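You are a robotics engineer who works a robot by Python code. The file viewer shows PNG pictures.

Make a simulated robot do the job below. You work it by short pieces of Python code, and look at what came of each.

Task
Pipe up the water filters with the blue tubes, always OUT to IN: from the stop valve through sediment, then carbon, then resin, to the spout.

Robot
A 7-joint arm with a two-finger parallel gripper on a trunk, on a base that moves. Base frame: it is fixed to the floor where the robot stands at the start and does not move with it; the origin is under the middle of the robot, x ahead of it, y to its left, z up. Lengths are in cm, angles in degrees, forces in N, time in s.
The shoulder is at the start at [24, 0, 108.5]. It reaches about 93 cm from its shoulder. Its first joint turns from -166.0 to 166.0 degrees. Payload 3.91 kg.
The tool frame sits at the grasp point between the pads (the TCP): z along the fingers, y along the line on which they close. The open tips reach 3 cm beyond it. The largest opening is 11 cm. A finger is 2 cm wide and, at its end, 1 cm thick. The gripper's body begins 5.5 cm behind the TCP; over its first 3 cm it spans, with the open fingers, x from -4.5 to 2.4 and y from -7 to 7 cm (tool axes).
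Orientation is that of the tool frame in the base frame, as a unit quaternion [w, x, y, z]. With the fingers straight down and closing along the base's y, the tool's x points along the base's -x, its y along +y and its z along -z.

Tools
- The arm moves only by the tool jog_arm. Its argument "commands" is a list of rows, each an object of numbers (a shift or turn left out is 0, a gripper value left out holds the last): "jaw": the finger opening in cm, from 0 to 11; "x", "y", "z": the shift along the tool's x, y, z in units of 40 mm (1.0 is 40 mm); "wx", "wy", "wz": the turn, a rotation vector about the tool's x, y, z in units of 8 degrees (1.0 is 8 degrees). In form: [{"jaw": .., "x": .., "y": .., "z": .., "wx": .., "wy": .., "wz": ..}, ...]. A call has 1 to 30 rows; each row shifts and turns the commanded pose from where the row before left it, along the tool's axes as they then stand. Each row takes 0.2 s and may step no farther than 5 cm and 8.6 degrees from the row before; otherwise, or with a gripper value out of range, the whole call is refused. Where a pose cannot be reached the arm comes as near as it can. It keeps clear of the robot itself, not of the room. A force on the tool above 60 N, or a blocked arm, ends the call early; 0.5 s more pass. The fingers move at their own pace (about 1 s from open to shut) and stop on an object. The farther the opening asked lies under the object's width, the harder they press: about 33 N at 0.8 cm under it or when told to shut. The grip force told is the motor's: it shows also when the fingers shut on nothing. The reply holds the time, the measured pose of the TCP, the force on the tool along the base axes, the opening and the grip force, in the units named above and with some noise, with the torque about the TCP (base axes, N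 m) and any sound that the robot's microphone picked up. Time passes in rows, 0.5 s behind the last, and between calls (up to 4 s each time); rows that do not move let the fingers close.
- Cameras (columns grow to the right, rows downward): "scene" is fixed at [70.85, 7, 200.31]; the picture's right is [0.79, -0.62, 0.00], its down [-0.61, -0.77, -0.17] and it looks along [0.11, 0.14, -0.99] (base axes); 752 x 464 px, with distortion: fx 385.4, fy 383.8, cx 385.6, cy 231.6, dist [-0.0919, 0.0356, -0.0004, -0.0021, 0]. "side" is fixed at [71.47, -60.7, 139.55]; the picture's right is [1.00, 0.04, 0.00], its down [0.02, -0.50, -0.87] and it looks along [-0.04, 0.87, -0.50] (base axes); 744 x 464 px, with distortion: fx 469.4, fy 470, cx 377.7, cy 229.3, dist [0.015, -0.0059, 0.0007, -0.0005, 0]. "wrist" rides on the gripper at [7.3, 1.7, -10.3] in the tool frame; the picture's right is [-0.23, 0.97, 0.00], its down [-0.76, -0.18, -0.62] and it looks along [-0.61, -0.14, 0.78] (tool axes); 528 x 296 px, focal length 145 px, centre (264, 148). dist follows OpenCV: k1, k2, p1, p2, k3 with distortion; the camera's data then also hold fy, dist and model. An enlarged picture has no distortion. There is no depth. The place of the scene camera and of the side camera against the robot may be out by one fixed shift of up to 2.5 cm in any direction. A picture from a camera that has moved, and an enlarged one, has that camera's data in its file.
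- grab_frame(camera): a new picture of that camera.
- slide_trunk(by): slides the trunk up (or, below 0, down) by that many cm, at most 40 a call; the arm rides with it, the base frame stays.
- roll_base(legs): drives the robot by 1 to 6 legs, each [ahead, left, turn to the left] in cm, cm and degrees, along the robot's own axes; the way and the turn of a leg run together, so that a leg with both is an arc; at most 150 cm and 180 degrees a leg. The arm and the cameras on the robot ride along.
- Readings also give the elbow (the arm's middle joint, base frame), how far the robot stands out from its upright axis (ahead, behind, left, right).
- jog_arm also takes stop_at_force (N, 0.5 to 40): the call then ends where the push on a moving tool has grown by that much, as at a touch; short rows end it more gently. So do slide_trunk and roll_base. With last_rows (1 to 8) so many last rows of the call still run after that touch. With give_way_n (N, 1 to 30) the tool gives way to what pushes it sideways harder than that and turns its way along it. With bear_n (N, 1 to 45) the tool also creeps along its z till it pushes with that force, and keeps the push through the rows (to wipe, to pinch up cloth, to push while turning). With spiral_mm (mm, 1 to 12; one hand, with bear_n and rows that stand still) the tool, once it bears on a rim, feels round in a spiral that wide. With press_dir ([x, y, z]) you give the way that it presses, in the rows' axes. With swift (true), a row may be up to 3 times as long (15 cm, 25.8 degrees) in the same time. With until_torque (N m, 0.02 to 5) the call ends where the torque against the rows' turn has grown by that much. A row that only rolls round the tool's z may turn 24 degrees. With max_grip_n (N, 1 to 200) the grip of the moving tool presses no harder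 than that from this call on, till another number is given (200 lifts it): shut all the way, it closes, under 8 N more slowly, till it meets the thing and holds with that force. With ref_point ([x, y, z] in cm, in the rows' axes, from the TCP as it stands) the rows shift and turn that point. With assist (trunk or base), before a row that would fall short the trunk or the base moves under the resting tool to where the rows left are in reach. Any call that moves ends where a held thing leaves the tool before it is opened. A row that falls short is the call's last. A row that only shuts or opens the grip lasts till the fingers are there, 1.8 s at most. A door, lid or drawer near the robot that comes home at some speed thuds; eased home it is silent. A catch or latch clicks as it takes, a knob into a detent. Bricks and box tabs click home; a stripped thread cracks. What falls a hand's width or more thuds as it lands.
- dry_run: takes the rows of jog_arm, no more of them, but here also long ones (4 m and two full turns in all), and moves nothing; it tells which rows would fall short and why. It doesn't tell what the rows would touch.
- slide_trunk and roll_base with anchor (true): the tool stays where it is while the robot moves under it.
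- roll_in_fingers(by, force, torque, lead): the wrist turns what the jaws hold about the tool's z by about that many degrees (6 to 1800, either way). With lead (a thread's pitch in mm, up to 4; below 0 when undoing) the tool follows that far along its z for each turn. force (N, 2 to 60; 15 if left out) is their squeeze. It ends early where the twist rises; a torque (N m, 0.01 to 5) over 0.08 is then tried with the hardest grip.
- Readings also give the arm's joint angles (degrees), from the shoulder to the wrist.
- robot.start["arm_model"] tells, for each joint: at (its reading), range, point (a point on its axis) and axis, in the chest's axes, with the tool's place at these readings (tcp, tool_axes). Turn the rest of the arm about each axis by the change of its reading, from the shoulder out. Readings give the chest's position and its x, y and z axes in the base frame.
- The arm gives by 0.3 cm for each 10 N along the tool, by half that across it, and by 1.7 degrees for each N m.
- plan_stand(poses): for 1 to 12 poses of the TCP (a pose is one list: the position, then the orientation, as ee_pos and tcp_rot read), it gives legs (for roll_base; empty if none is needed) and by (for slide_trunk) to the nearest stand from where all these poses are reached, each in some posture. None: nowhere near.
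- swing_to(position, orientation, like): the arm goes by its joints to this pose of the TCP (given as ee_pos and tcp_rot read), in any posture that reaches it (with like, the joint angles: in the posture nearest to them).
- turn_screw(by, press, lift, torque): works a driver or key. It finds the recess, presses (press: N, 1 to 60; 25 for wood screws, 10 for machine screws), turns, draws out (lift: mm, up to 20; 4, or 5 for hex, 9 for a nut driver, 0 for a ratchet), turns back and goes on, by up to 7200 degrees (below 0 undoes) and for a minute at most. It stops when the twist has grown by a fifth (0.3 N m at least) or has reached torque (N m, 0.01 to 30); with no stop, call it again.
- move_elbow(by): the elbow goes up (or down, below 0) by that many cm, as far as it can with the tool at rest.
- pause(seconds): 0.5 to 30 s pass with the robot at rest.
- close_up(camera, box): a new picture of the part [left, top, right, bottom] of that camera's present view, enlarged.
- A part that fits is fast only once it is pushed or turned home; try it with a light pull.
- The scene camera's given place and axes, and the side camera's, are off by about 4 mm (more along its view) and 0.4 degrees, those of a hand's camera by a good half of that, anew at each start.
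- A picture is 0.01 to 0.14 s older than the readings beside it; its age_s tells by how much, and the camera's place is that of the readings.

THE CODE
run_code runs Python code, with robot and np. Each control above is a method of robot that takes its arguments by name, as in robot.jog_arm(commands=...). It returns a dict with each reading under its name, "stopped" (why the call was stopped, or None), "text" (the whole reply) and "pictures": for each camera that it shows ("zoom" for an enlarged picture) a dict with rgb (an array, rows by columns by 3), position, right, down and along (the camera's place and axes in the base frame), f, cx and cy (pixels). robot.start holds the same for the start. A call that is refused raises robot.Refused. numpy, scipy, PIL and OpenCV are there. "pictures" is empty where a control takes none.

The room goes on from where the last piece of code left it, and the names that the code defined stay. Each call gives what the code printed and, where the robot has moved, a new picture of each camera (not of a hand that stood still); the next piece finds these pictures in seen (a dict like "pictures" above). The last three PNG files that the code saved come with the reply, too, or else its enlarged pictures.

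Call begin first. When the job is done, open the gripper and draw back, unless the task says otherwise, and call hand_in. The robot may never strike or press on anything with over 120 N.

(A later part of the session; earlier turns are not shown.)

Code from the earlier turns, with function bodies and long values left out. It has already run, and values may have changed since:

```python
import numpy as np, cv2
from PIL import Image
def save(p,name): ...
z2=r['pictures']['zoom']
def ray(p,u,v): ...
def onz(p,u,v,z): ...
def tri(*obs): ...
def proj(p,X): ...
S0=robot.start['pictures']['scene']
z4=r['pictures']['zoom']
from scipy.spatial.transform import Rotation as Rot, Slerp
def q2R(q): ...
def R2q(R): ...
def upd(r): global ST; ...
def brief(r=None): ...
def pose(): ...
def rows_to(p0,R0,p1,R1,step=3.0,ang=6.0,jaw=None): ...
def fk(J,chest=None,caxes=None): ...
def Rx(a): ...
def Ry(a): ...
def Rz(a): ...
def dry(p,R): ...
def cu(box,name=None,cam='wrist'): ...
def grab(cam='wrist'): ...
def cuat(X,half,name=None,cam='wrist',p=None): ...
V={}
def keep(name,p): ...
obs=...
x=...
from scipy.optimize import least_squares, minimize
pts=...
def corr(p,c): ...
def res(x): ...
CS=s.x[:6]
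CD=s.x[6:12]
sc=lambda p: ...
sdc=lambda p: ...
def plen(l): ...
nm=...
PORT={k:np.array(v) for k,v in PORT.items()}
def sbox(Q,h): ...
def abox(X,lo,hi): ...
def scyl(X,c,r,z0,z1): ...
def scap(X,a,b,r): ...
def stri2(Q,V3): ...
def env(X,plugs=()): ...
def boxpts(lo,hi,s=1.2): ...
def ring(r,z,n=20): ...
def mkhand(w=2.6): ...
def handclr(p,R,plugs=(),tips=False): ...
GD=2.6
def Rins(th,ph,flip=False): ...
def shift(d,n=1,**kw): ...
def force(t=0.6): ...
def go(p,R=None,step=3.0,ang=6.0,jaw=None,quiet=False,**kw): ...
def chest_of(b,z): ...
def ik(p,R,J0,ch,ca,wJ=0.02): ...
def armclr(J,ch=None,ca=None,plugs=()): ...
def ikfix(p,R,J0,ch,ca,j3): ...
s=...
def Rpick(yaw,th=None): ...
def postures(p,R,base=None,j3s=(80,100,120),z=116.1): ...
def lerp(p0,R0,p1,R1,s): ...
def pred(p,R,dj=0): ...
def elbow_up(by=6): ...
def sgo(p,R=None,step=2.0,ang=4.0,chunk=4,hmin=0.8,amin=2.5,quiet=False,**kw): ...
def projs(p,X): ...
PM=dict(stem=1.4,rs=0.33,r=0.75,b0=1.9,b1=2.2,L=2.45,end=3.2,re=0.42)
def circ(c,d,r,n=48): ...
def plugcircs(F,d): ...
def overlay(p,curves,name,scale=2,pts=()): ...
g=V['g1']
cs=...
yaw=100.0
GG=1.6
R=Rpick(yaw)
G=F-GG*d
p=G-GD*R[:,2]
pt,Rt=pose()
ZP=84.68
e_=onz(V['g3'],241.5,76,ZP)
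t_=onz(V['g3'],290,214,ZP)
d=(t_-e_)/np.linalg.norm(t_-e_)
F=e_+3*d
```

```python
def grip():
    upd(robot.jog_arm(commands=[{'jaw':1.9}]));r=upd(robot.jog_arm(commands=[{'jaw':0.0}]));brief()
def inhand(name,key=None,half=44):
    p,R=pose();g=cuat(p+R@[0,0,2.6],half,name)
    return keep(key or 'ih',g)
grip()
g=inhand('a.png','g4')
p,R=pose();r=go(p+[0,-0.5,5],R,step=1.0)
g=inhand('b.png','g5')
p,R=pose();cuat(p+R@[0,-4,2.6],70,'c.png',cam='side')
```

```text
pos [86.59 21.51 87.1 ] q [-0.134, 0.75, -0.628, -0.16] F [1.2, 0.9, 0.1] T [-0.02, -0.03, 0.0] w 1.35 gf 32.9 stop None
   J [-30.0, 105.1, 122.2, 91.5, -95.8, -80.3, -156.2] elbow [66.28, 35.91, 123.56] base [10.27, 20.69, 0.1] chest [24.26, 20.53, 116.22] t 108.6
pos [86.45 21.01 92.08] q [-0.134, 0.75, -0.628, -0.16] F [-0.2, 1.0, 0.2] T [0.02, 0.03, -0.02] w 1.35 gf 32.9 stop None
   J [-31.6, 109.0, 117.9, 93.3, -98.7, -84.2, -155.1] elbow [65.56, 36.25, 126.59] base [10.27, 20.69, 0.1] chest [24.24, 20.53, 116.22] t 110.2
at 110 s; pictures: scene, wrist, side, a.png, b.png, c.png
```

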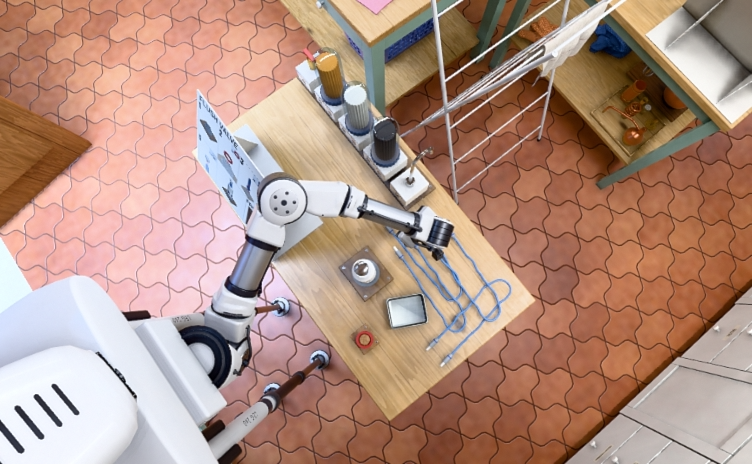

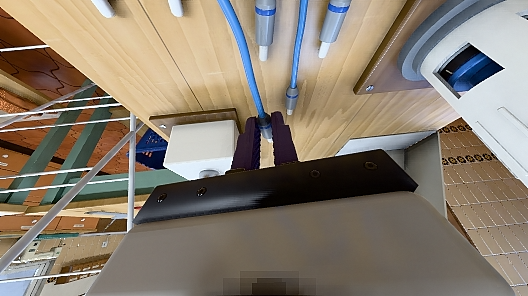

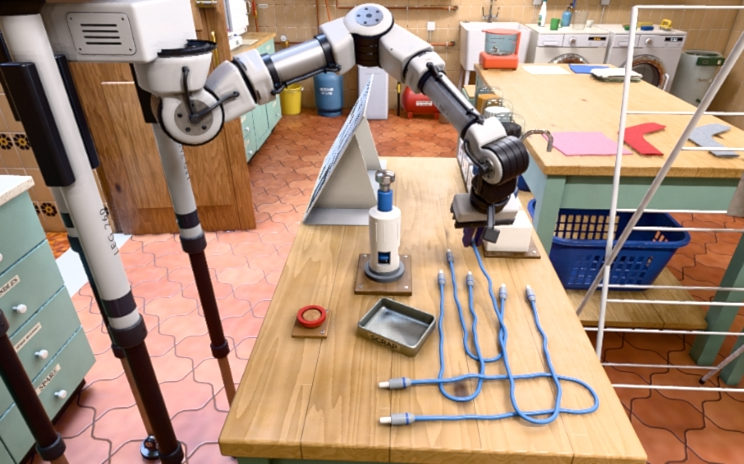

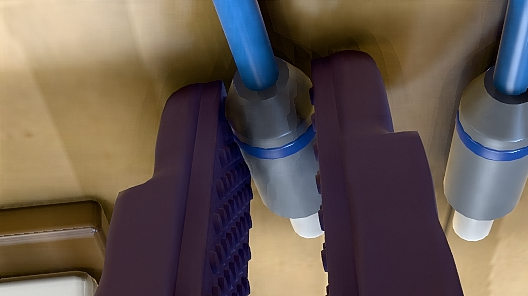

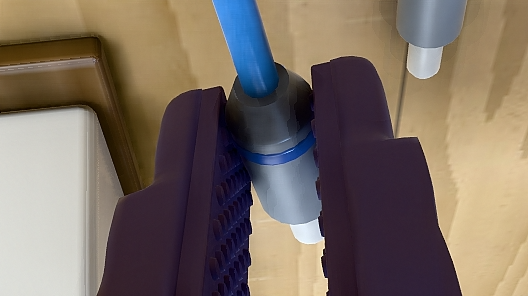

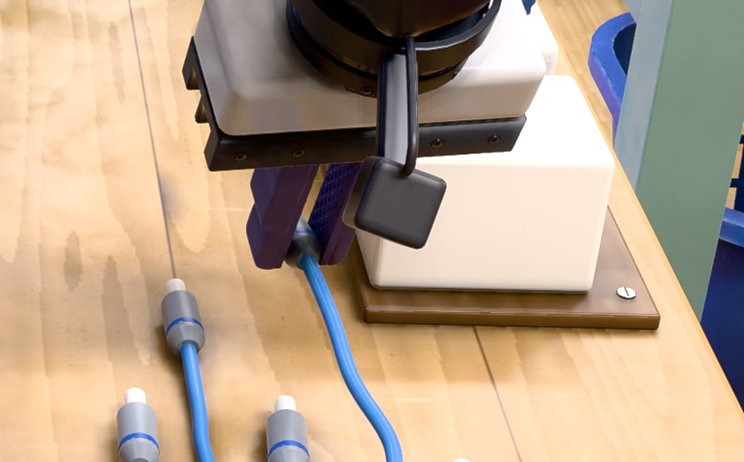

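```python
ok=sgo([86,14,104],Rpick(75))
if ok: ok=sgo([86,4,116],Rpick(35))
g=inhand('a.png','g6')
cu([400,150,640,450],'b.png',cam='side')
```

```text
pos [ 86.08  13.85 104.14] q [0.165, -0.594, 0.777, 0.126] F [0.1, -0.1, 0.0] T [0.02, 0.0, -0.03] w 1.35 gf 33.1 stop None
   J [-32.2, 111.7, 99.2, 98.6, -94.2, -96.1, -137.8] elbow [64.6, 35.41, 128.87] base [10.27, 20.69, 0.1] chest [24.23, 20.54, 116.08] t 112.8
   clr (10.5, 'card', 11) (10.05, 'flush', 'body')
pos [ 86.15   4.1  115.98] q [0.198, -0.293, 0.933, 0.06] F [0.1, 0.7, -0.3] T [0.02, -0.04, -0.02] w 1.35 gf 33.1 stop None
   J [-26.8, 114.8, 84.0, 96.7, -92.0, -98.8, -104.1] elbow [64.88, 32.38, 131.74] base [10.27, 20.69, 0.1] chest [24.16, 20.57, 116.19] t 117.3
   clr (13.7, 'card', 10) (18.09, 'flush', 'body')
at 119 s; pictures: scene, wrist, side, a.png, b.png
```

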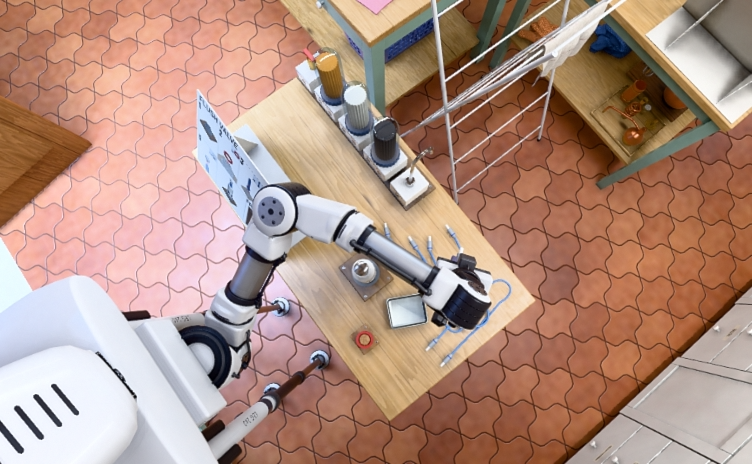

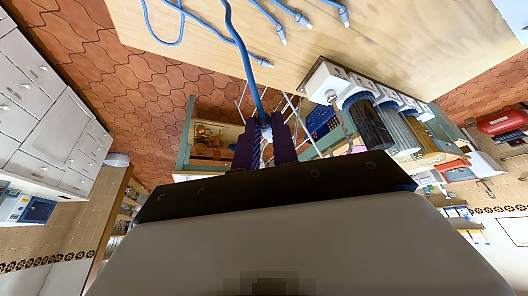

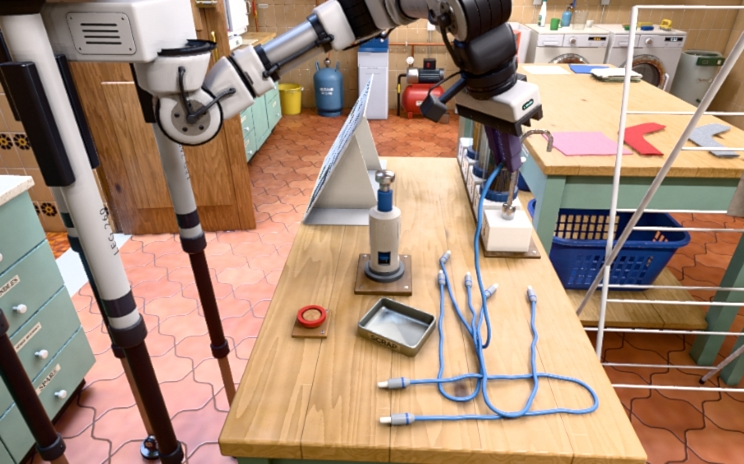

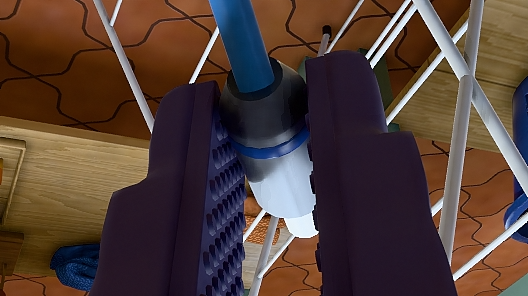

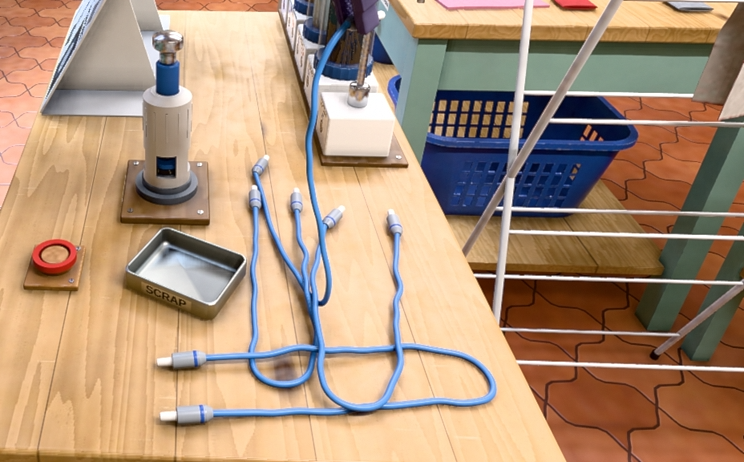

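```python
cu([430,260,540,400],'a.png',cam='side')
w=grab();cu([130,0,330,110],'b.png')
cu([380,210,520,370],'c.png',cam='scene')
```

```text
at 122 s; pictures: a.png, b.png, c.png
```

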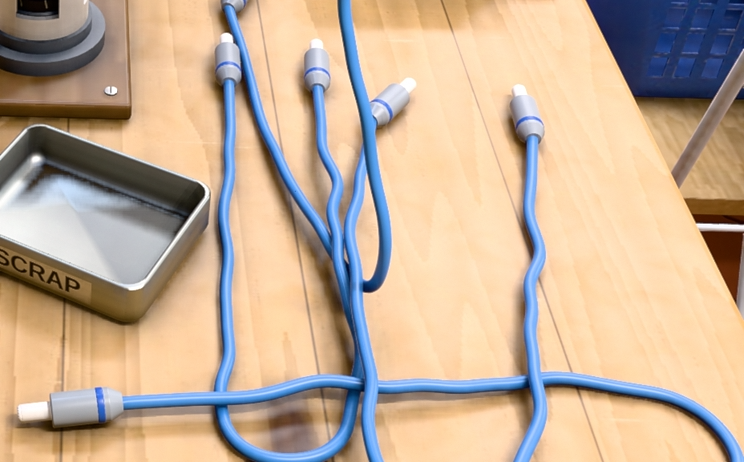

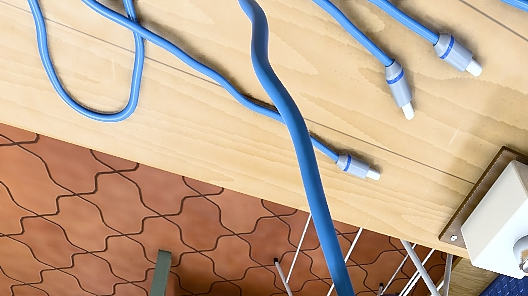

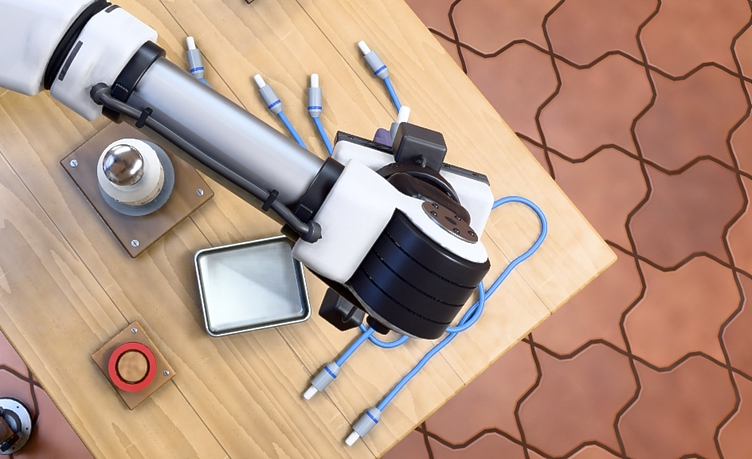

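```python
ok=sgo([88,2,114],Rpick(0))
p,R=pose()
s1=keep('s1',cuat(p+R@[0,0,2.0]+[0.9,-1,0.96],62,'a.png',cam='side'))
g=inhand('b.png','g7')
print(p,R)
Ft=np.array([-1.43,0,3.25]);dt=R.T@[1,0,0]
overlay(sdc(s1),plugcircs(p+R@Ft,R@dt),'a.png',scale=1,pts=[p+R@[sx,sy*1.7,3] for sx in(-1,1) for sy in(-1,)])
```

```text
pos [ 87.89   1.89 114.11] q [0.209, -0.001, 0.978, 0.0] F [-1.0, -0.4, -0.9] T [-0.01, -0.05, -0.01] w 1.35 gf 33.0 stop None
   J [-29.8, 106.6, 79.3, 99.9, -85.4, -89.6, -71.3] elbow [65.49, 34.99, 127.03] base [10.27, 20.69, 0.1] chest [24.16, 20.55, 116.19] t 124.9
   clr (9.2, 'card', 11) (16.69, 'flush', 'cam')
[ 87.89   1.89 114.11] [[-0.91 -0.    0.41]
 [-0.    1.    0.  ]
 [-0.41 -0.   -0.91]]
at 125 s; pictures: scene, wrist, side, b.png, a.png
```

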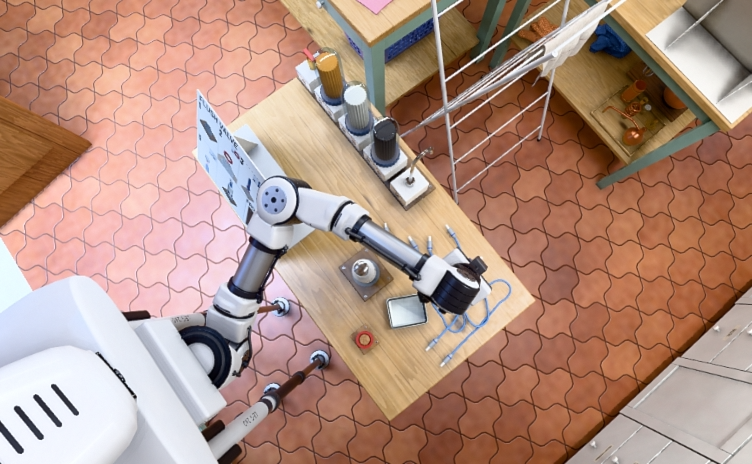

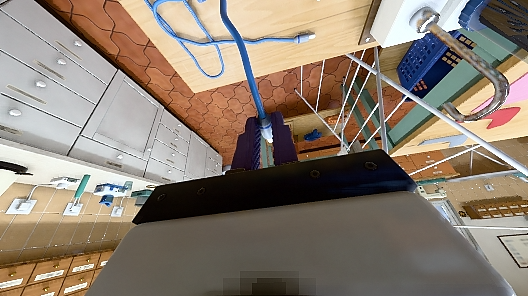

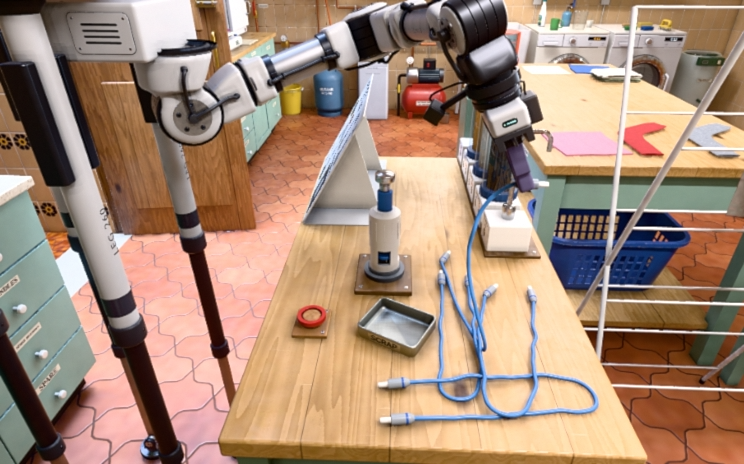

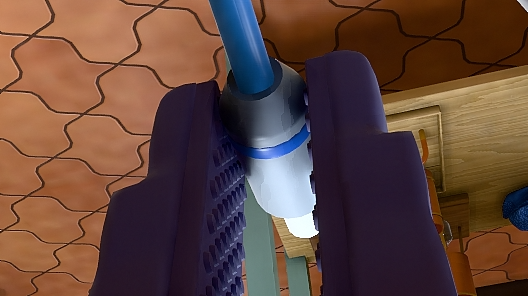

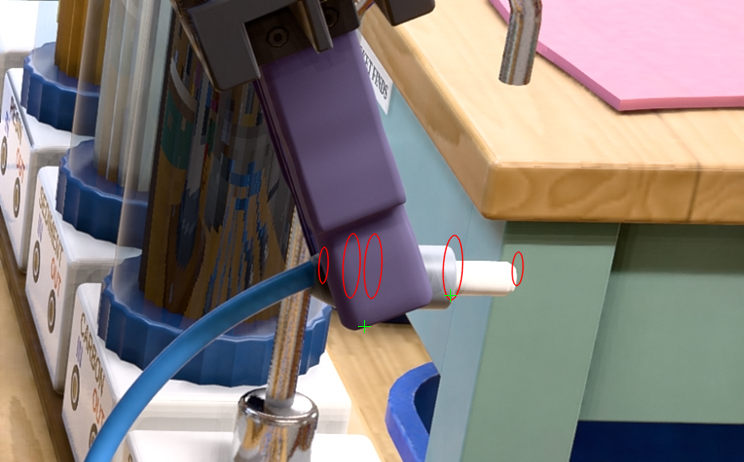

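```python
ok=sgo([84,22,118],Rpick(30),step=1.2)
cu([400,180,600,430],'a.png',cam='side')
if ok: ok=sgo([82,34,119],Rpick(30),step=1.2)
cu([400,180,600,430],'b.png',cam='side')
```

```text
pos [ 83.99  21.92 117.93] q [0.2, -0.255, 0.945, 0.052] F [0.1, -0.8, 0.1] T [0.0, -0.02, 0.0] w 1.35 gf 33.2 stop None
   J [-55.3, 109.5, 72.0, 109.6, -90.5, -98.1, -85.6] elbow [55.8, 46.39, 129.5] base [10.27, 20.69, 0.1] chest [24.22, 20.46, 116.22] t 132.1
   clr (12.7, 'card', 11) (15.22, 'flush', 'cam')
pos [ 82.06  33.98 119.01] q [0.201, -0.254, 0.944, 0.057] F [0.8, 0.9, -0.5] T [-0.03, -0.04, 0.03] w 1.35 gf 33.2 stop None
   J [-70.8, 105.8, 67.5, 110.5, -89.6, -97.8, -71.1] elbow [48.25, 52.29, 127.57] base [10.27, 20.69, 0.1] chest [24.28, 20.5, 116.4] t 136.7
   clr (14.7, 'card', 14) (16.74, 'card', 'cam')
at 138 s; pictures: scene, wrist, side, a.png, b.png
```

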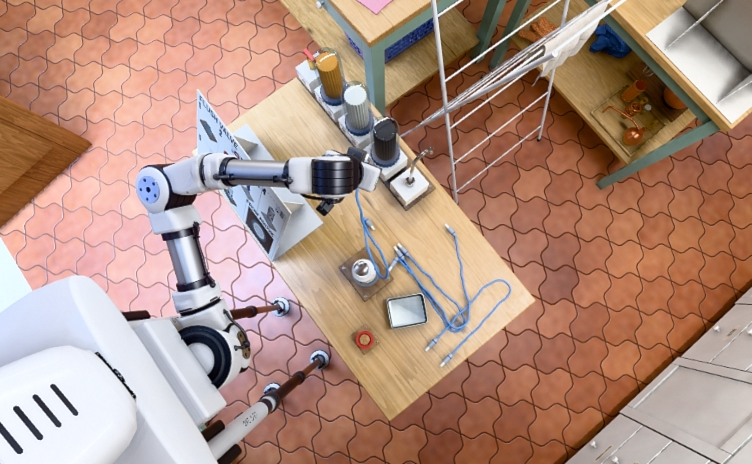

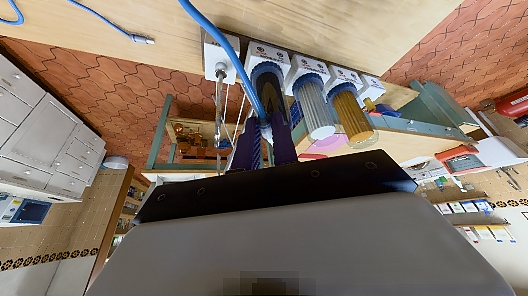

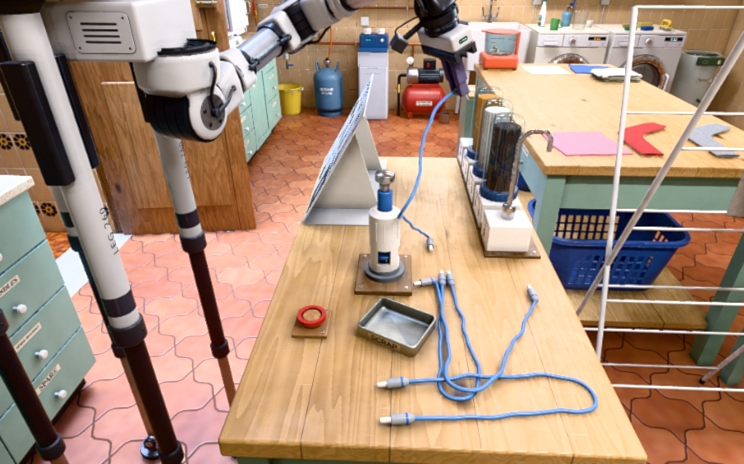

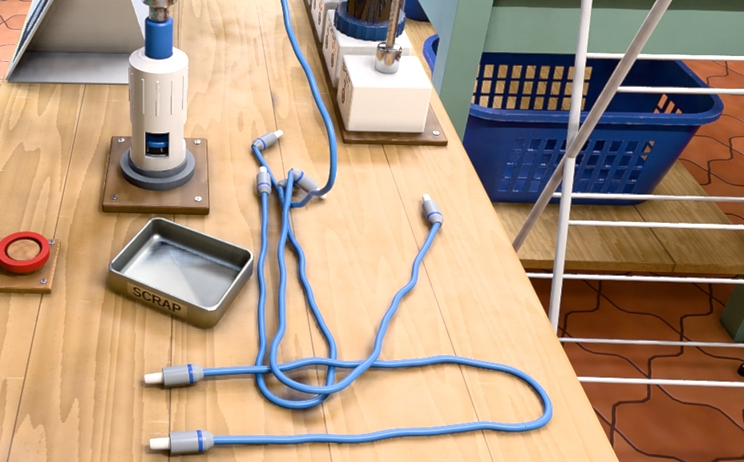

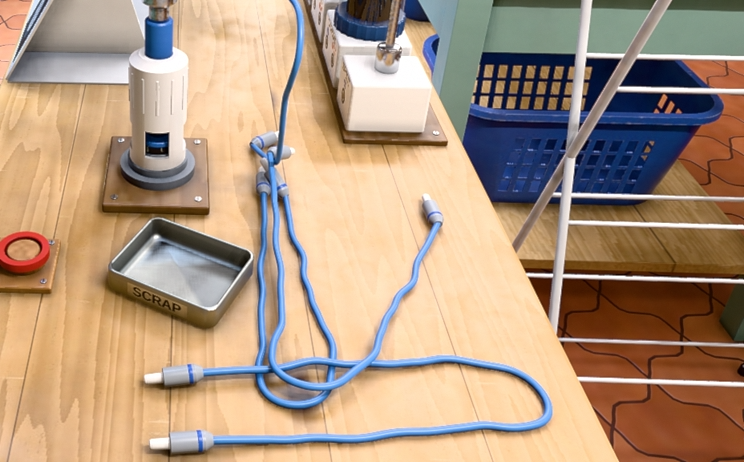

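```python
w=grab();keep('k1',cuat([90,35,88],50,'a.png',p=w));keep('k2',cuat([90,62,88],50,'b.png',p=w))
print('floor things',onz(sc(S0),90,145,0),onz(sc(S0),0,237,0),onz(sc(S0),60,335,0))
ok=sgo([82,26,116],Rpick(10),step=1.5)
r=upd(robot.roll_base(legs=[[0,50,0]],stop_at_force=8));brief();print(r['stands out'])
```

```text
floor things [-13.78 180.08   0.  ] [-82.27 165.15   0.  ] [-81.2   97.46   0.  ]
pos [ 82.19  26.15 115.89] q [0.209, -0.086, 0.974, 0.02] F [0.1, 0.0, -0.3] T [0.04, 0.01, 0.0] w 1.35 gf 33.4 stop None
   J [-66.1, 102.5, 68.3, 116.6, -89.3, -92.3, -62.2] elbow [51.42, 51.33, 124.77] base [10.27, 20.69, 0.1] chest [24.21, 20.6, 116.21] t 141.9
   clr (11.4, 'card', 14) (14.38, 'flush', 'cam')
pos [ 81.77  75.79 115.89] q [0.21, -0.087, 0.974, 0.02] F [-0.4, 0.6, -0.7] T [0.02, 0.01, 0.0] w 1.35 gf 32.4 stop None
   J [-66.1, 102.4, 68.3, 116.6, -89.3, -92.3, -62.3] elbow [51.15, 100.75, 125.43] base [9.96, 70.11, 0.4] chest [23.98, 70.33, 116.08] t 152.5
[74.2, 34.0, 37.3, 34.0]
at 153 s; pictures: scene, wrist, side, a.png, b.png
```

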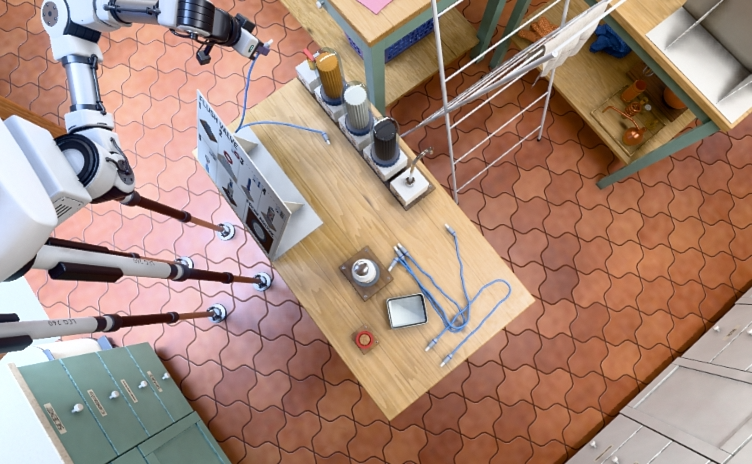

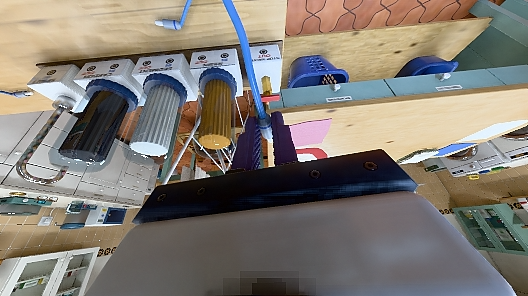

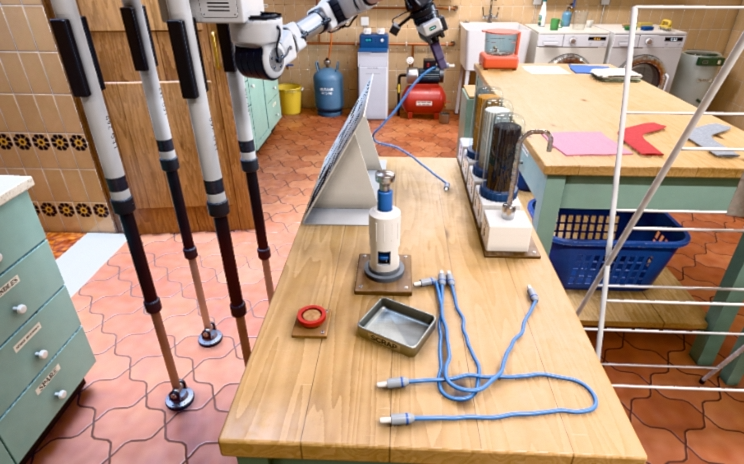

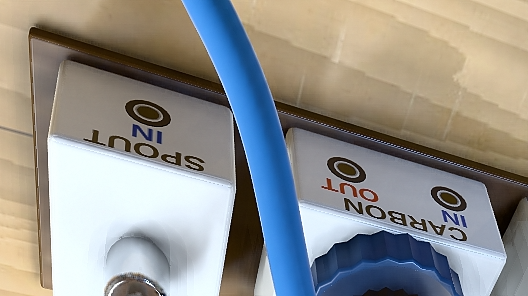

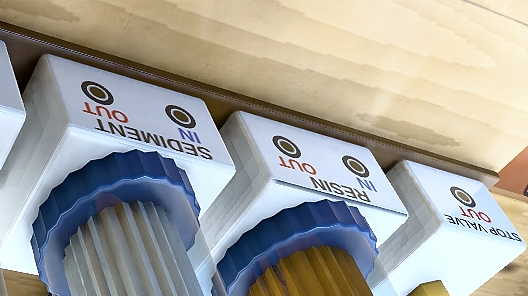

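```python
cu([200,20,380,170],'a.png',cam='scene')
cu([340,40,500,210],'b.png',cam='side')
w=grab();keep('k3',cuat([90,72,88],44,'c.png',p=w));keep('k4',cuat([90,50,88],60,p=w))
```

```text
at 155 s; pictures: a.png, b.png, c.png
```

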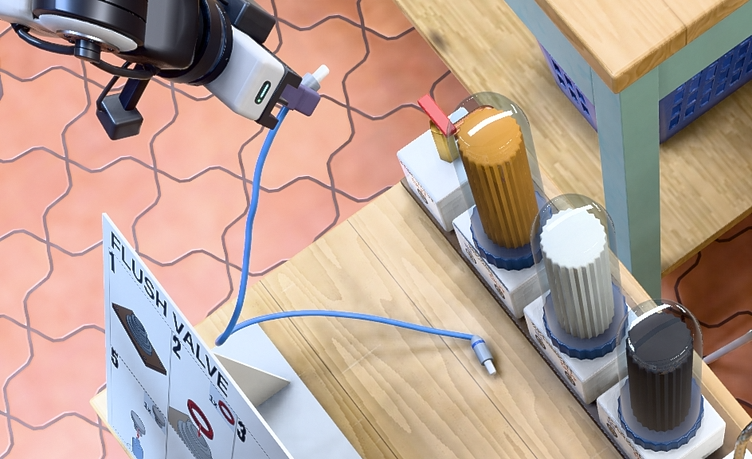

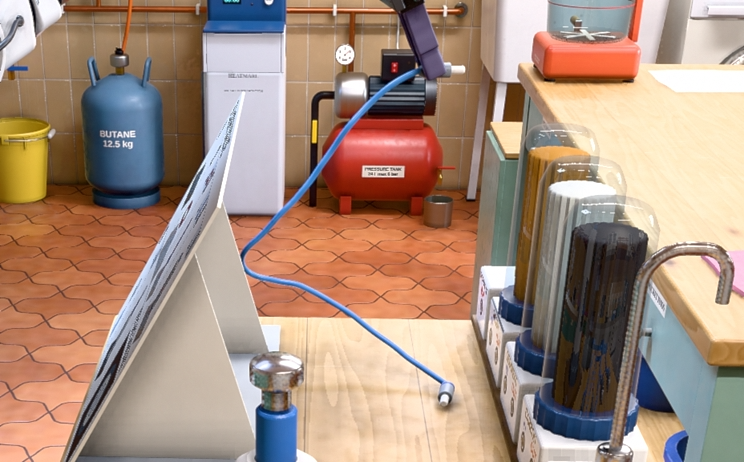

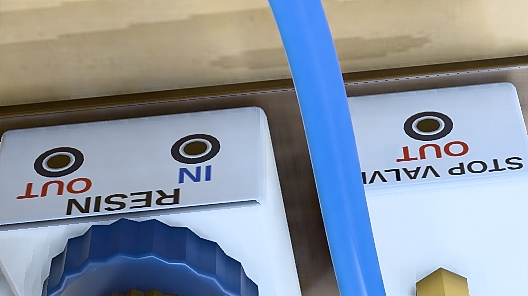

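```python
def findport(p,u,v,X=None):
    im=np.asarray(p['rgb']).astype(np.float32);g=im.max(2)
    X=X if X is not None else PORT['sIN']
    rad=0.95*p['f']/((X-p['position'])@p['along'])*1.6
    x0,x1,y0,y1=int(max(0,u-2*rad)),int(min(g.shape[1],u+2*rad)),int(max(0,v-2*rad)),int(min(g.shape[0],v+2*rad))
    sub=cv2.resize(g[y0:y1,x0:x1],None,fx=4,fy=4,interpolation=cv2.INTER_CUBIC)
    th=(np.percentile(sub,75)+np.percentile(sub,2))/2
    cs,_=cv2.findContours((sub<th).astype(np.uint8),cv2.RETR_LIST,cv2.CHAIN_APPROX_NONE);best=None
    for c in cs:
        if len(c)<60: continue
        (cx,cy),(a,b),an=cv2.fitEllipse(c);cx=(cx+.5)/4-.5+x0;cy=(cy+.5)/4-.5+y0
        fit=cv2.contourArea(c)/(np.pi*a*b/4)
        if np.hypot(cx-u,cy-v)<6 and 0.95<fit<1.05 and (best is None or a*b>best[0]): best=(a*b,cx,cy,max(a,b)/4)
    return best
obs['spIN']+=[('k1',148,113)];obs['cOUT']+=[('k1',346,170)];obs['cIN']+=[('k1',449,198)]
obs['sOUT']+=[('k2',97,93)];obs['sIN']+=[('k2',180,116)];obs['rOUT']+=[('k2',287,147),('k3',59,161)];obs['rIN']+=[('k2',356,166),('k3',195,149)];obs['vOUT']+=[('k2',463,197),('k3',428,126)]
for k in PORT:
    new=[]
    for n,u,v in obs[k]:
        b=findport(V[n],u,v,PORT[k])
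        if b: new.append((n,b[1],b[2]))
        else: new.append((n,u,v))
    obs[k]=new
def wcorr(p,c):
    pt,Rt=p['tool'];q=dict(p);Rc=Rt@Rot.from_rotvec(np.radians(c[3:6])).as_matrix()@Rt.T
    q['position']=np.array(p['position'])+Rt@c[:3]
    for k in('right','down','along'): q[k]=Rc@np.array(p[k])
    return q
# static points: wrist obs, scene obs, side obs
SP={k:([(V[n],u,v) for n,u,v in obs[k]],[],[]) for k in PORT}
for n in pts:
    a,b,c=pts[n]
    if n in('cardTR','foot','screw','cardTL'): SP[n]=(c,a,b)
SP['C1e']=([(V['g1'],229.5,61),(V['g2'],235,80),(V['g3'],241.5,76),(V['t1'],441,115)],[(z2,262,69)],[(z4,332,77)])
SP['B1e']=([(V['g1'],445,72),(V['g2'],474,86),(V['g3'],492,81),(V['t1'],480,26)],[(z2,231,85)],[(z4,287,73)])
SP['A2e']=([(V['t1'],302,125)],[(z2,291,123)],[(z4,329,124)])
# points riding on the tool: wrist obs, side obs
TP={'tip':([(V['g7'],306,224)],[(V['s1'],514,278.5)]),'rear':([(V['g7'],252,78)],[])}
def bundle(extra=None):
    nm=list(SP)
    def res(x):
        cw,cs,cd=x[:6],x[6:12],x[12:18];out=[]
        for i,n in enumerate(nm):
            X=x[18+3*i:21+3*i]
            for lst,f,sg in((SP[n][0],lambda p:wcorr(p,cw),0.08),(SP[n][1],lambda p:corr(p,cs),0.2),(SP[n][2],lambda p:corr(p,cd),0.15)):
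                for p,u,v in lst:
                    q=f(p);dd=(X-q['position'])@q['along'];out+=list((proj(q,X)-[u,v])/q['f']*dd/sg)
        T=x[-3:]
        for p,u,v in TP['tip'][0]:
            q=wcorr(p,cw);X=p['tool'][0]+p['tool'][1]@T;out+=list((proj(q,X)-[u,v])/q['f']*17/0.05)
        for p,u,v in TP['tip'][1]:
            q=corr(p,cd);X=p['tool'][0]+p['tool'][1]@T;out+=list((proj(q,X)-[u,v])/q['f']*66/0.08)
        out+=[T[1]/0.04]
        # finger corners in the side view and in the hand view
        p=V['s1'];q=corr(p,cd)
        for t_,uv in(([1,-1.7,3],(347,332)),([-1,-1.7,3],(432,302))): out+=list((proj(q,p['tool'][0]+p['tool'][1]@t_)-uv)/q['f']*66/0.1)
        p=V['g3'];q=wcorr(p,cw);out+=list((proj(q,p['tool'][0]+p['tool'][1]@[1,1.45,3])+proj(q,p['tool'][0]+p['tool'][1]@[1,-1.45,3])-[172.5+341,86+48])/2/q['f']*15/0.06)
        for n in('C1e','B1e','A2e'): out+=[(x[18+3*nm.index(n)+2]-84.65)/0.12]
        out+=list(cw[:3]/0.25)+list(cw[3:]/0.25)+list((cs[:3]-cd[:3])/0.6)+list(cs[3:]/0.4)+list(cd[3:]/0.4)
        return np.array(out)
    x0=np.concatenate([np.zeros(6),CS,CD]+[tri(*(SP[n][0]+[(sc(p),u,v) for p,u,v in SP[n][1]]+[(sdc(p),u,v) for p,u,v in SP[n][2]]))[0] for n in nm]+[[-3.2,0,4.1]])
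    s=least_squares(res,x0,loss='soft_l1');print('rms',np.sqrt(np.mean(s.fun**2)),'max',np.abs(s.fun).max())
    return s.x,nm,s
x,nm,s=bundle();print('cw',x[:6],'cs',x[6:12],'cd',x[12:18],'tip',x[-3:])
for i,n in enumerate(nm): print(n,x[18+3*i:21+3*i])
print(np.round(s.fun,1))
```

```text
Traceback (most recent call last):
  File "code39", line 21, in <module>
    b=findport(V[n],u,v,PORT[k])
  File "code39", line 13, in findport
    fit=cv2.contourArea(c)/(np.pi*a*b/4)
        ~~~~~~~~~~~~~~~~~~^^~~~~~~~~~~~~
ZeroDivisionError: float division by zero
at 155 s; pictures: none, as the robot has not moved
```

```python
def findport(p,u,v,X=None,tol=6):
    im=np.asarray(p['rgb']).astype(np.float32);g=im.max(2)
    X=X if X is not None else PORT['sIN']
    rad=0.95*p['f']/((X-p['position'])@p['along'])*1.6
    x0,x1,y0,y1=int(max(0,u-2*rad)),int(min(g.shape[1],u+2*rad)),int(max(0,v-2*rad)),int(min(g.shape[0],v+2*rad))
    sub=cv2.resize(g[y0:y1,x0:x1],None,fx=4,fy=4,interpolation=cv2.INTER_CUBIC)
    th=(np.percentile(sub,75)+np.percentile(sub,2))/2
    cs,_=cv2.findContours((sub<th).astype(np.uint8),cv2.RETR_LIST,cv2.CHAIN_APPROX_NONE);best=None
    for c in cs:
        if len(c)<60: continue
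        (cx,cy),(a,b),an=cv2.fitEllipse(c);cx=(cx+.5)/4-.5+x0;cy=(cy+.5)/4-.5+y0
        if a*b<1: continue
        fit=cv2.contourArea(c)/(np.pi*a*b/4)
        if np.hypot(cx-u,cy-v)<tol and 0.95<fit<1.05 and (best is None or a*b>best[0]): best=(a*b,cx,cy,max(a,b)/4)
    return best
for k in PORT:
    new=[]
    for n,u,v in obs[k]:
        b=findport(V[n],u,v,PORT[k],3)
        new.append((n,round(b[1],1),round(b[2],1)) if b else (n,u,v))
    obs[k]=new
def wcorr(p,c):
    pt,Rt=p['tool'];q=dict(p);Rc=Rt@Rot.from_rotvec(np.radians(c[3:6])).as_matrix()@Rt.T
    q['position']=np.array(p['position'])+Rt@c[:3]
    for k in('right','down','along'): q[k]=Rc@np.array(p[k])
    return q
SP={k:([(V[n],u,v) for n,u,v in obs[k]],[],[]) for k in PORT}
for n in pts:
    a,b,c=pts[n]
    if n in('cardTR','foot','screw','cardTL'): SP[n]=(c,a,b)
SP['C1e']=([(V['g1'],229.5,61),(V['g2'],235,80),(V['g3'],241.5,76),(V['t1'],441,115)],[(z2,262,69)],[(z4,332,77)])
SP['B1e']=([(V['g1'],445,72),(V['g2'],474,86),(V['g3'],492,81),(V['t1'],480,26)],[(z2,231,85)],[(z4,287,73)])
SP['A2e']=([(V['t1'],302,125)],[(z2,291,123)],[(z4,329,124)])
TP={'tip':([(V['g7'],306,224)],[(V['s1'],514,278.5)])}
def bundle():
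    nm=list(SP);lab=[]
    def res(x):
        cw,cs,cd=x[:6],x[6:12],x[12:18];out=[]
        for i,n in enumerate(nm):
            X=x[18+3*i:21+3*i]
            for lst,f,sg in((SP[n][0],lambda p:wcorr(p,cw),0.08),(SP[n][1],lambda p:corr(p,cs),0.2),(SP[n][2],lambda p:corr(p,cd),0.15)):
                for p,u,v in lst:
                    q=f(p);dd=(X-q['position'])@q['along'];out+=list((proj(q,X)-[u,v])/q['f']*dd/sg)
        T=x[-3:]
        for p,u,v in TP['tip'][0]:
            q=wcorr(p,cw);X=p['tool'][0]+p['tool'][1]@T;out+=list((proj(q,X)-[u,v])/q['f']*17/0.05)
        for p,u,v in TP['tip'][1]:
            q=corr(p,cd);X=p['tool'][0]+p['tool'][1]@T;out+=list((proj(q,X)-[u,v])/q['f']*66/0.08)
        out+=[T[1]/0.04]
        p=V['s1'];q=corr(p,cd)
        for t_,uv in(([1,-1.7,3],(347,332)),([-1,-1.7,3],(432,302))): out+=list((proj(q,p['tool'][0]+p['tool'][1]@t_)-uv)/q['f']*66/0.1)
        p=V['g3'];q=wcorr(p,cw);out+=list((proj(q,p['tool'][0]+p['tool'][1]@[1,1.45,3])+proj(q,p['tool'][0]+p['tool'][1]@[1,-1.45,3])-[172.5+341,86+48])/2/q['f']*15/0.06)
        for n in('C1e','B1e','A2e'): out+=[(x[18+3*nm.index(n)+2]-84.65)/0.12]
        out+=list(cw[:3]/0.25)+list(cw[3:]/0.25)+list((cs[:3]-cd[:3])/0.6)+list(cs[3:]/0.4)+list(cd[3:]/0.4)
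        return np.array(out)
    x0=np.concatenate([np.zeros(6),CS,CD]+[tri(*(SP[n][0]+[(sc(p),u,v) for p,u,v in SP[n][1]]+[(sdc(p),u,v) for p,u,v in SP[n][2]]))[0] for n in nm]+[[-3.2,0,4.1]])
    s=least_squares(res,x0,loss='soft_l1');print('rms',np.sqrt(np.mean(s.fun**2)),'max',np.abs(s.fun).max())
    return s.x,nm,s
x,nm,s=bundle();print('cw',x[:6],'cs',x[6:12],'cd',x[12:18],'tip',x[-3:])
for i,n in enumerate(nm): print(n,x[18+3*i:21+3*i])
print(np.round(s.fun,1))
```

```text
rms 0.5073424079189394 max 2.2068960227822276
cw [-0.16 -0.22 -0.06  0.02 -0.09  0.3 ] cs [-0.98  1.13 -1.01  0.05  0.51  0.19] cd [-0.54  1.18 -0.65  0.03 -0.06  0.12] tip [-3.01 -0.02  4.12]
spIN [90.39 29.97 87.5 ]
cOUT [90.29 38.86 87.67]
cIN [90.31 44.02 87.62]
sOUT [90.3  51.3  87.61]
sIN [90.29 56.49 87.61]
rOUT [90.28 63.83 87.57]
rIN [90.27 69.02 87.55]
vOUT [90.28 77.93 87.51]
cardTR [ 83.95  37.79 110.47]
foot [87.67 39.33 84.2 ]
cardTL [ 68.86  77.12 110.62]
screw [73.32 12.   85.53]
C1e [86.85 21.29 84.67]
B1e [82.63 21.99 84.68]
A2e [85.61 13.87 84.7 ]
[ 0.1 -0.3 -0.8  0.8  0.6 -0.3  0.  -0.3 -0.9  0.6  0.1 -0.   0.6 -0.1
 -0.1 -0.   0.   0.1  0.1 -0.  -0.1 -0.   0.1 -0.   0.   0.1 -0.1  0.
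  0.  -0.1  0.1 -0.1  0.   0.2  0.3 -0.3 -1.8  0.5  0.8 -0.2  0.4  0.1
 -0.3  0.2  0.2 -0.2  0.1 -0.2 -2.2  0.5  0.7 -0.2  0.2  0.1 -0.3  0.2
 -0.2 -0.   0.5 -0.3 -0.   0.2 -0.1  0.2  0.2 -0.3  0.   0.3  0.4  0.5
 -0.1 -0.   0.1 -0.2 -0.2  0.6  0.2  0.6 -0.8 -0.  -0.1  0.1  0.1  0.
  0.1  0.1 -0.5  0.4  0.6  0.1  0.4 -1.5  0.1 -0.1 -0.8  1.3  0.1 -0.3
 -0.4 -0.5  0.3  0.3 -0.3 -1.7  0.2 -0.3 -1.   1.   0.  -0.5 -0.2 -0.2
 -0.5 -0.6 -0.  -0.4  0.4 -0.7  0.2  0.5  0.7  0.2 -0.3  0.3 -0.4  0.1
 -0.3  0.4 -0.5 -0.4  0.3  0.1  0.3  0.4 -0.7 -0.9 -0.2  0.1 -0.4  1.2
 -0.7 -0.1 -0.6  0.1  1.3  0.5  0.1 -0.2  0.3]
at 155 s; pictures: none, as the robot has not moved
```

```python
CW=x[:6].copy();CS=x[6:12].copy();CD=x[12:18].copy()
for i,n in enumerate(nm):
    if n in PORT: PORT[n]=np.array([90.3,x[19+3*i],87.58])
TIP=np.array([-3.01,0,4.12]);DT=Rpick(0).T@[1,0,0]
def wc(p):
    p=dict(p)
    if 'tool' not in p: p['tool']=pose()
    return wcorr(p,CW)
def at_port(k,gap,off=(0,0),R=None):
    R=Rpick(0) if R is None else R
    return PORT[k]+[-gap,off[0],off[1]]-R@TIP,R
p,R=at_port('vOUT',3.0);print(p,handclr(*at_port('vOUT',-1.5)))
postures(p,R)
ok=sgo(p+[-0.5,-2,12],R,step=1.5)
if ok: ok=sgo(p,R,step=1.2)
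def portview(k,names=('a.png','b.png')):
    p,R=pose();tip=p+R@TIP;d=R@DT
    g=wc(cuat(p+R@[-1,0,3],44));V['pv']=g
    cs=[circ(PORT[k],np.array([1.,0,0]),r) for r in(0.42,0.93)]+plugcircs(tip-1.5*d,d)[:2]+[plugcircs(tip-1.5*d,d)[-1]]
    overlay(g,cs,names[0])
    s_=sdc(cuat(tip-d*2+[0.5,-1.2,0.65],31,cam='side'));V['ps']=s_
    overlay(s_,cs,names[1],scale=1)
    print('tip rel port',tip-PORT[k],'dir',d)
portview('vOUT')
```

```text
[82.87 77.93 90.12] (1.3, 'valve', 'box')
   None [-71.  54.  80. 120. -46. -96. -36.] err 0.0 [46.95 96.95 95.26] (1.4, 'card', 22)
   None [-71.  87. 100. 120. -63. -68. -55.] err 0.0 [ 49.11 103.15 113.86] (1.1, 'card', 22)
   None [-60. 116. 120. 120. -72. -40. -70.] err 0.0 [ 53.05  97.64 130.25] (2.2, 'card', 22)
   elbow -> [48.9, 101.97, 125.14] J [-69.7, 104.4, 82.7, 121.4, -85.7, -75.8, -58.4] None
pos [ 82.43  75.79 102.22] q [0.209, -0.001, 0.978, 0.0] F [0.3, -1.0, -0.4] T [0.01, 0.0, 0.02] w 1.35 gf 33.1 stop None
   J [-69.5, 100.1, 88.0, 122.9, -79.6, -72.1, -56.9] elbow [49.62, 102.5, 122.57] base [9.96, 70.09, 0.4] chest [24.06, 70.36, 116.25] t 159.2
   clr (6.9, 'card', 22) (4.38, 'card', 'cam')
   elbow -> [49.16, 100.91, 128.43] J [-69.4, 110.4, 93.2, 122.9, -84.9, -62.2, -58.3] None
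   elbow -> [49.78, 100.04, 129.48] J [-67.7, 112.9, 102.1, 122.8, -81.8, -53.9, -60.6] None
!! arm clearance (2.1, 'card', 22) [-69.22  97.11  99.1  121.97 -70.52 -64.65 -58.55] 4.7935821942287004e-15
pos [82.56 76.47 98.24] q [0.207, 0.0, 0.978, -0.004] F [0.9, -0.7, -0.8] T [0.01, -0.02, 0.05] w 1.35 gf 33.1 stop None
   J [-67.7, 112.9, 102.1, 122.8, -81.8, -53.9, -60.6] elbow [49.78, 100.04, 129.48] base [9.97, 70.1, 0.4] chest [23.97, 70.46, 116.04] t 162.7
tip rel port [-3.32 -1.48  8.11] dir [ 1. -0. -0.]
at 163 s; pictures: scene, wrist, side, a.png, b.png
```

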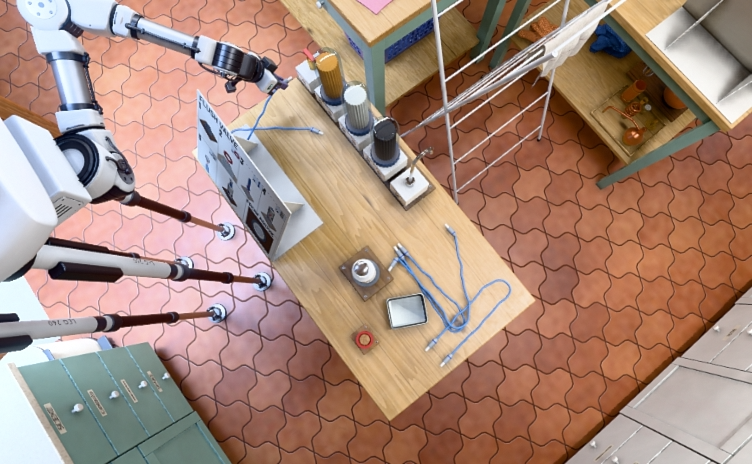

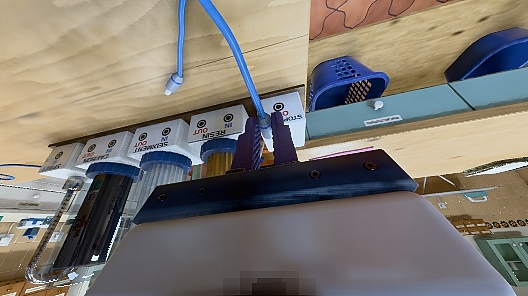

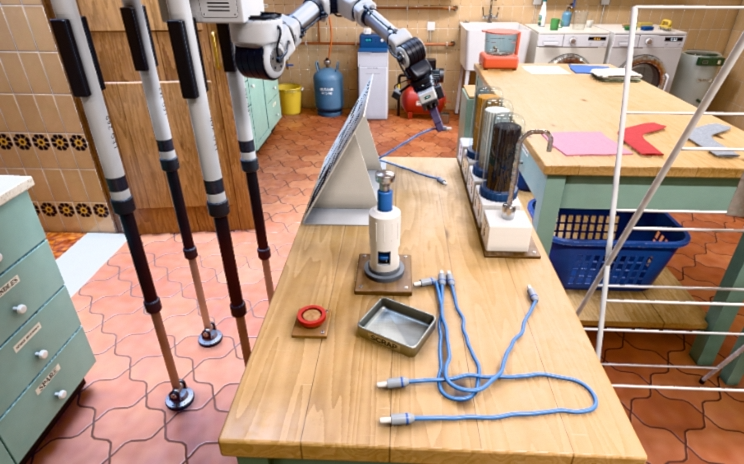

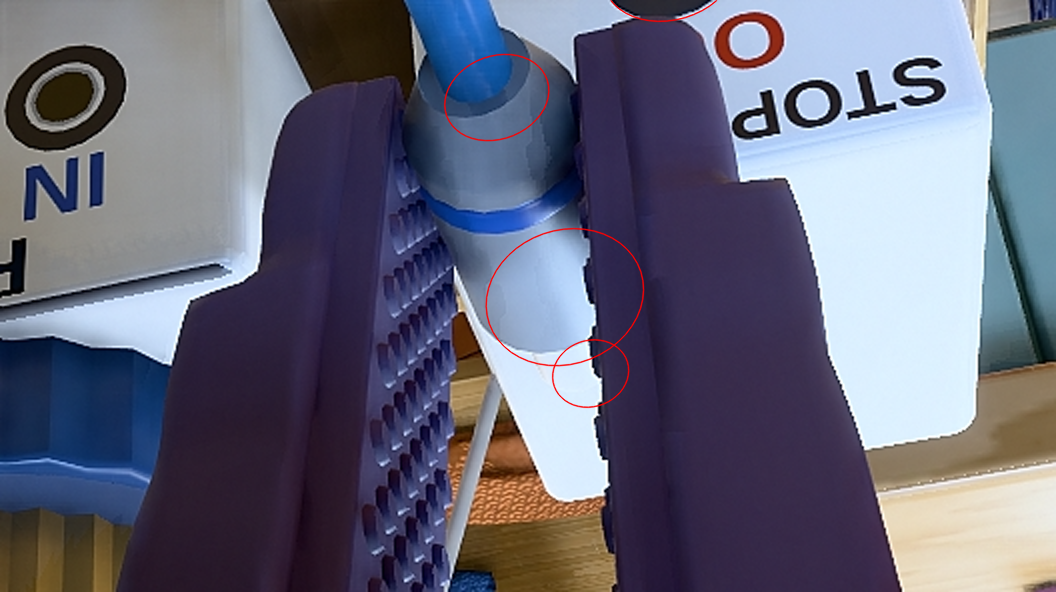

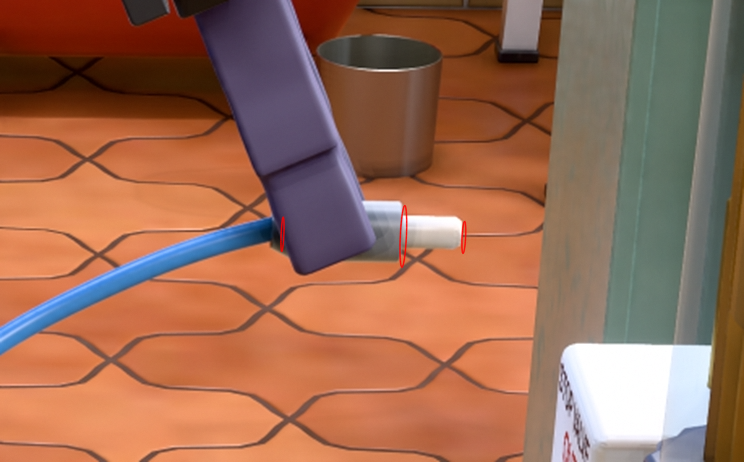

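```python
r=upd(robot.roll_base(legs=[[0,16,0]],anchor=True));brief()
PM.update(end=3.15,L=2.45,b0=1.95)
p,R=at_port('vOUT',2.0)
postures(p,R)
ok=sgo(p,R,step=1.2)
portview('vOUT')
```

```text
pos [82.53 76.54 98.08] q [0.207, -0.001, 0.978, -0.003] F [0.2, -0.3, -0.3] T [-0.02, 0.0, 0.02] w 1.35 gf 33.3 stop None
   J [-44.5, 112.7, 102.2, 121.3, -78.7, -62.5, -82.2] elbow [59.87, 107.66, 129.37] base [9.92, 86.27, 0.3] chest [23.97, 86.48, 116.06] t 166.6
   None [ -47.   56.   80.  118.  -41. -101.  -56.] err 0.0 [ 56.92 106.25  96.24] (4.8, 'card', 23)
   None [-47.  88. 100. 118. -60. -75. -76.] err 0.0 [ 60.92 110.58 114.14] (5.0, 'card', 23)
   None [-37. 115. 120. 118. -71. -49. -90.] err 0.0 [ 62.33 104.22 129.88] (5.1, 'card', 23)
pos [83.79 78.02 90.06] q [0.21, -0.001, 0.978, 0.0] F [-0.2, -0.8, 0.3] T [-0.02, 0.02, -0.01] w 1.34 gf 32.8 stop None
   J [-43.4, 102.6, 109.2, 118.5, -66.2, -62.1, -83.6] elbow [61.94, 108.58, 122.55] base [9.91, 86.29, 0.3] chest [23.85, 86.49, 115.81] t 169.2
   clr (4.8, 'card', 23) (4.89, 'valve', 'box')
tip rel port [-2.07  0.1  -0.04] dir [1. 0. 0.]
at 169 s; pictures: scene, wrist, side, a.png, b.png
```

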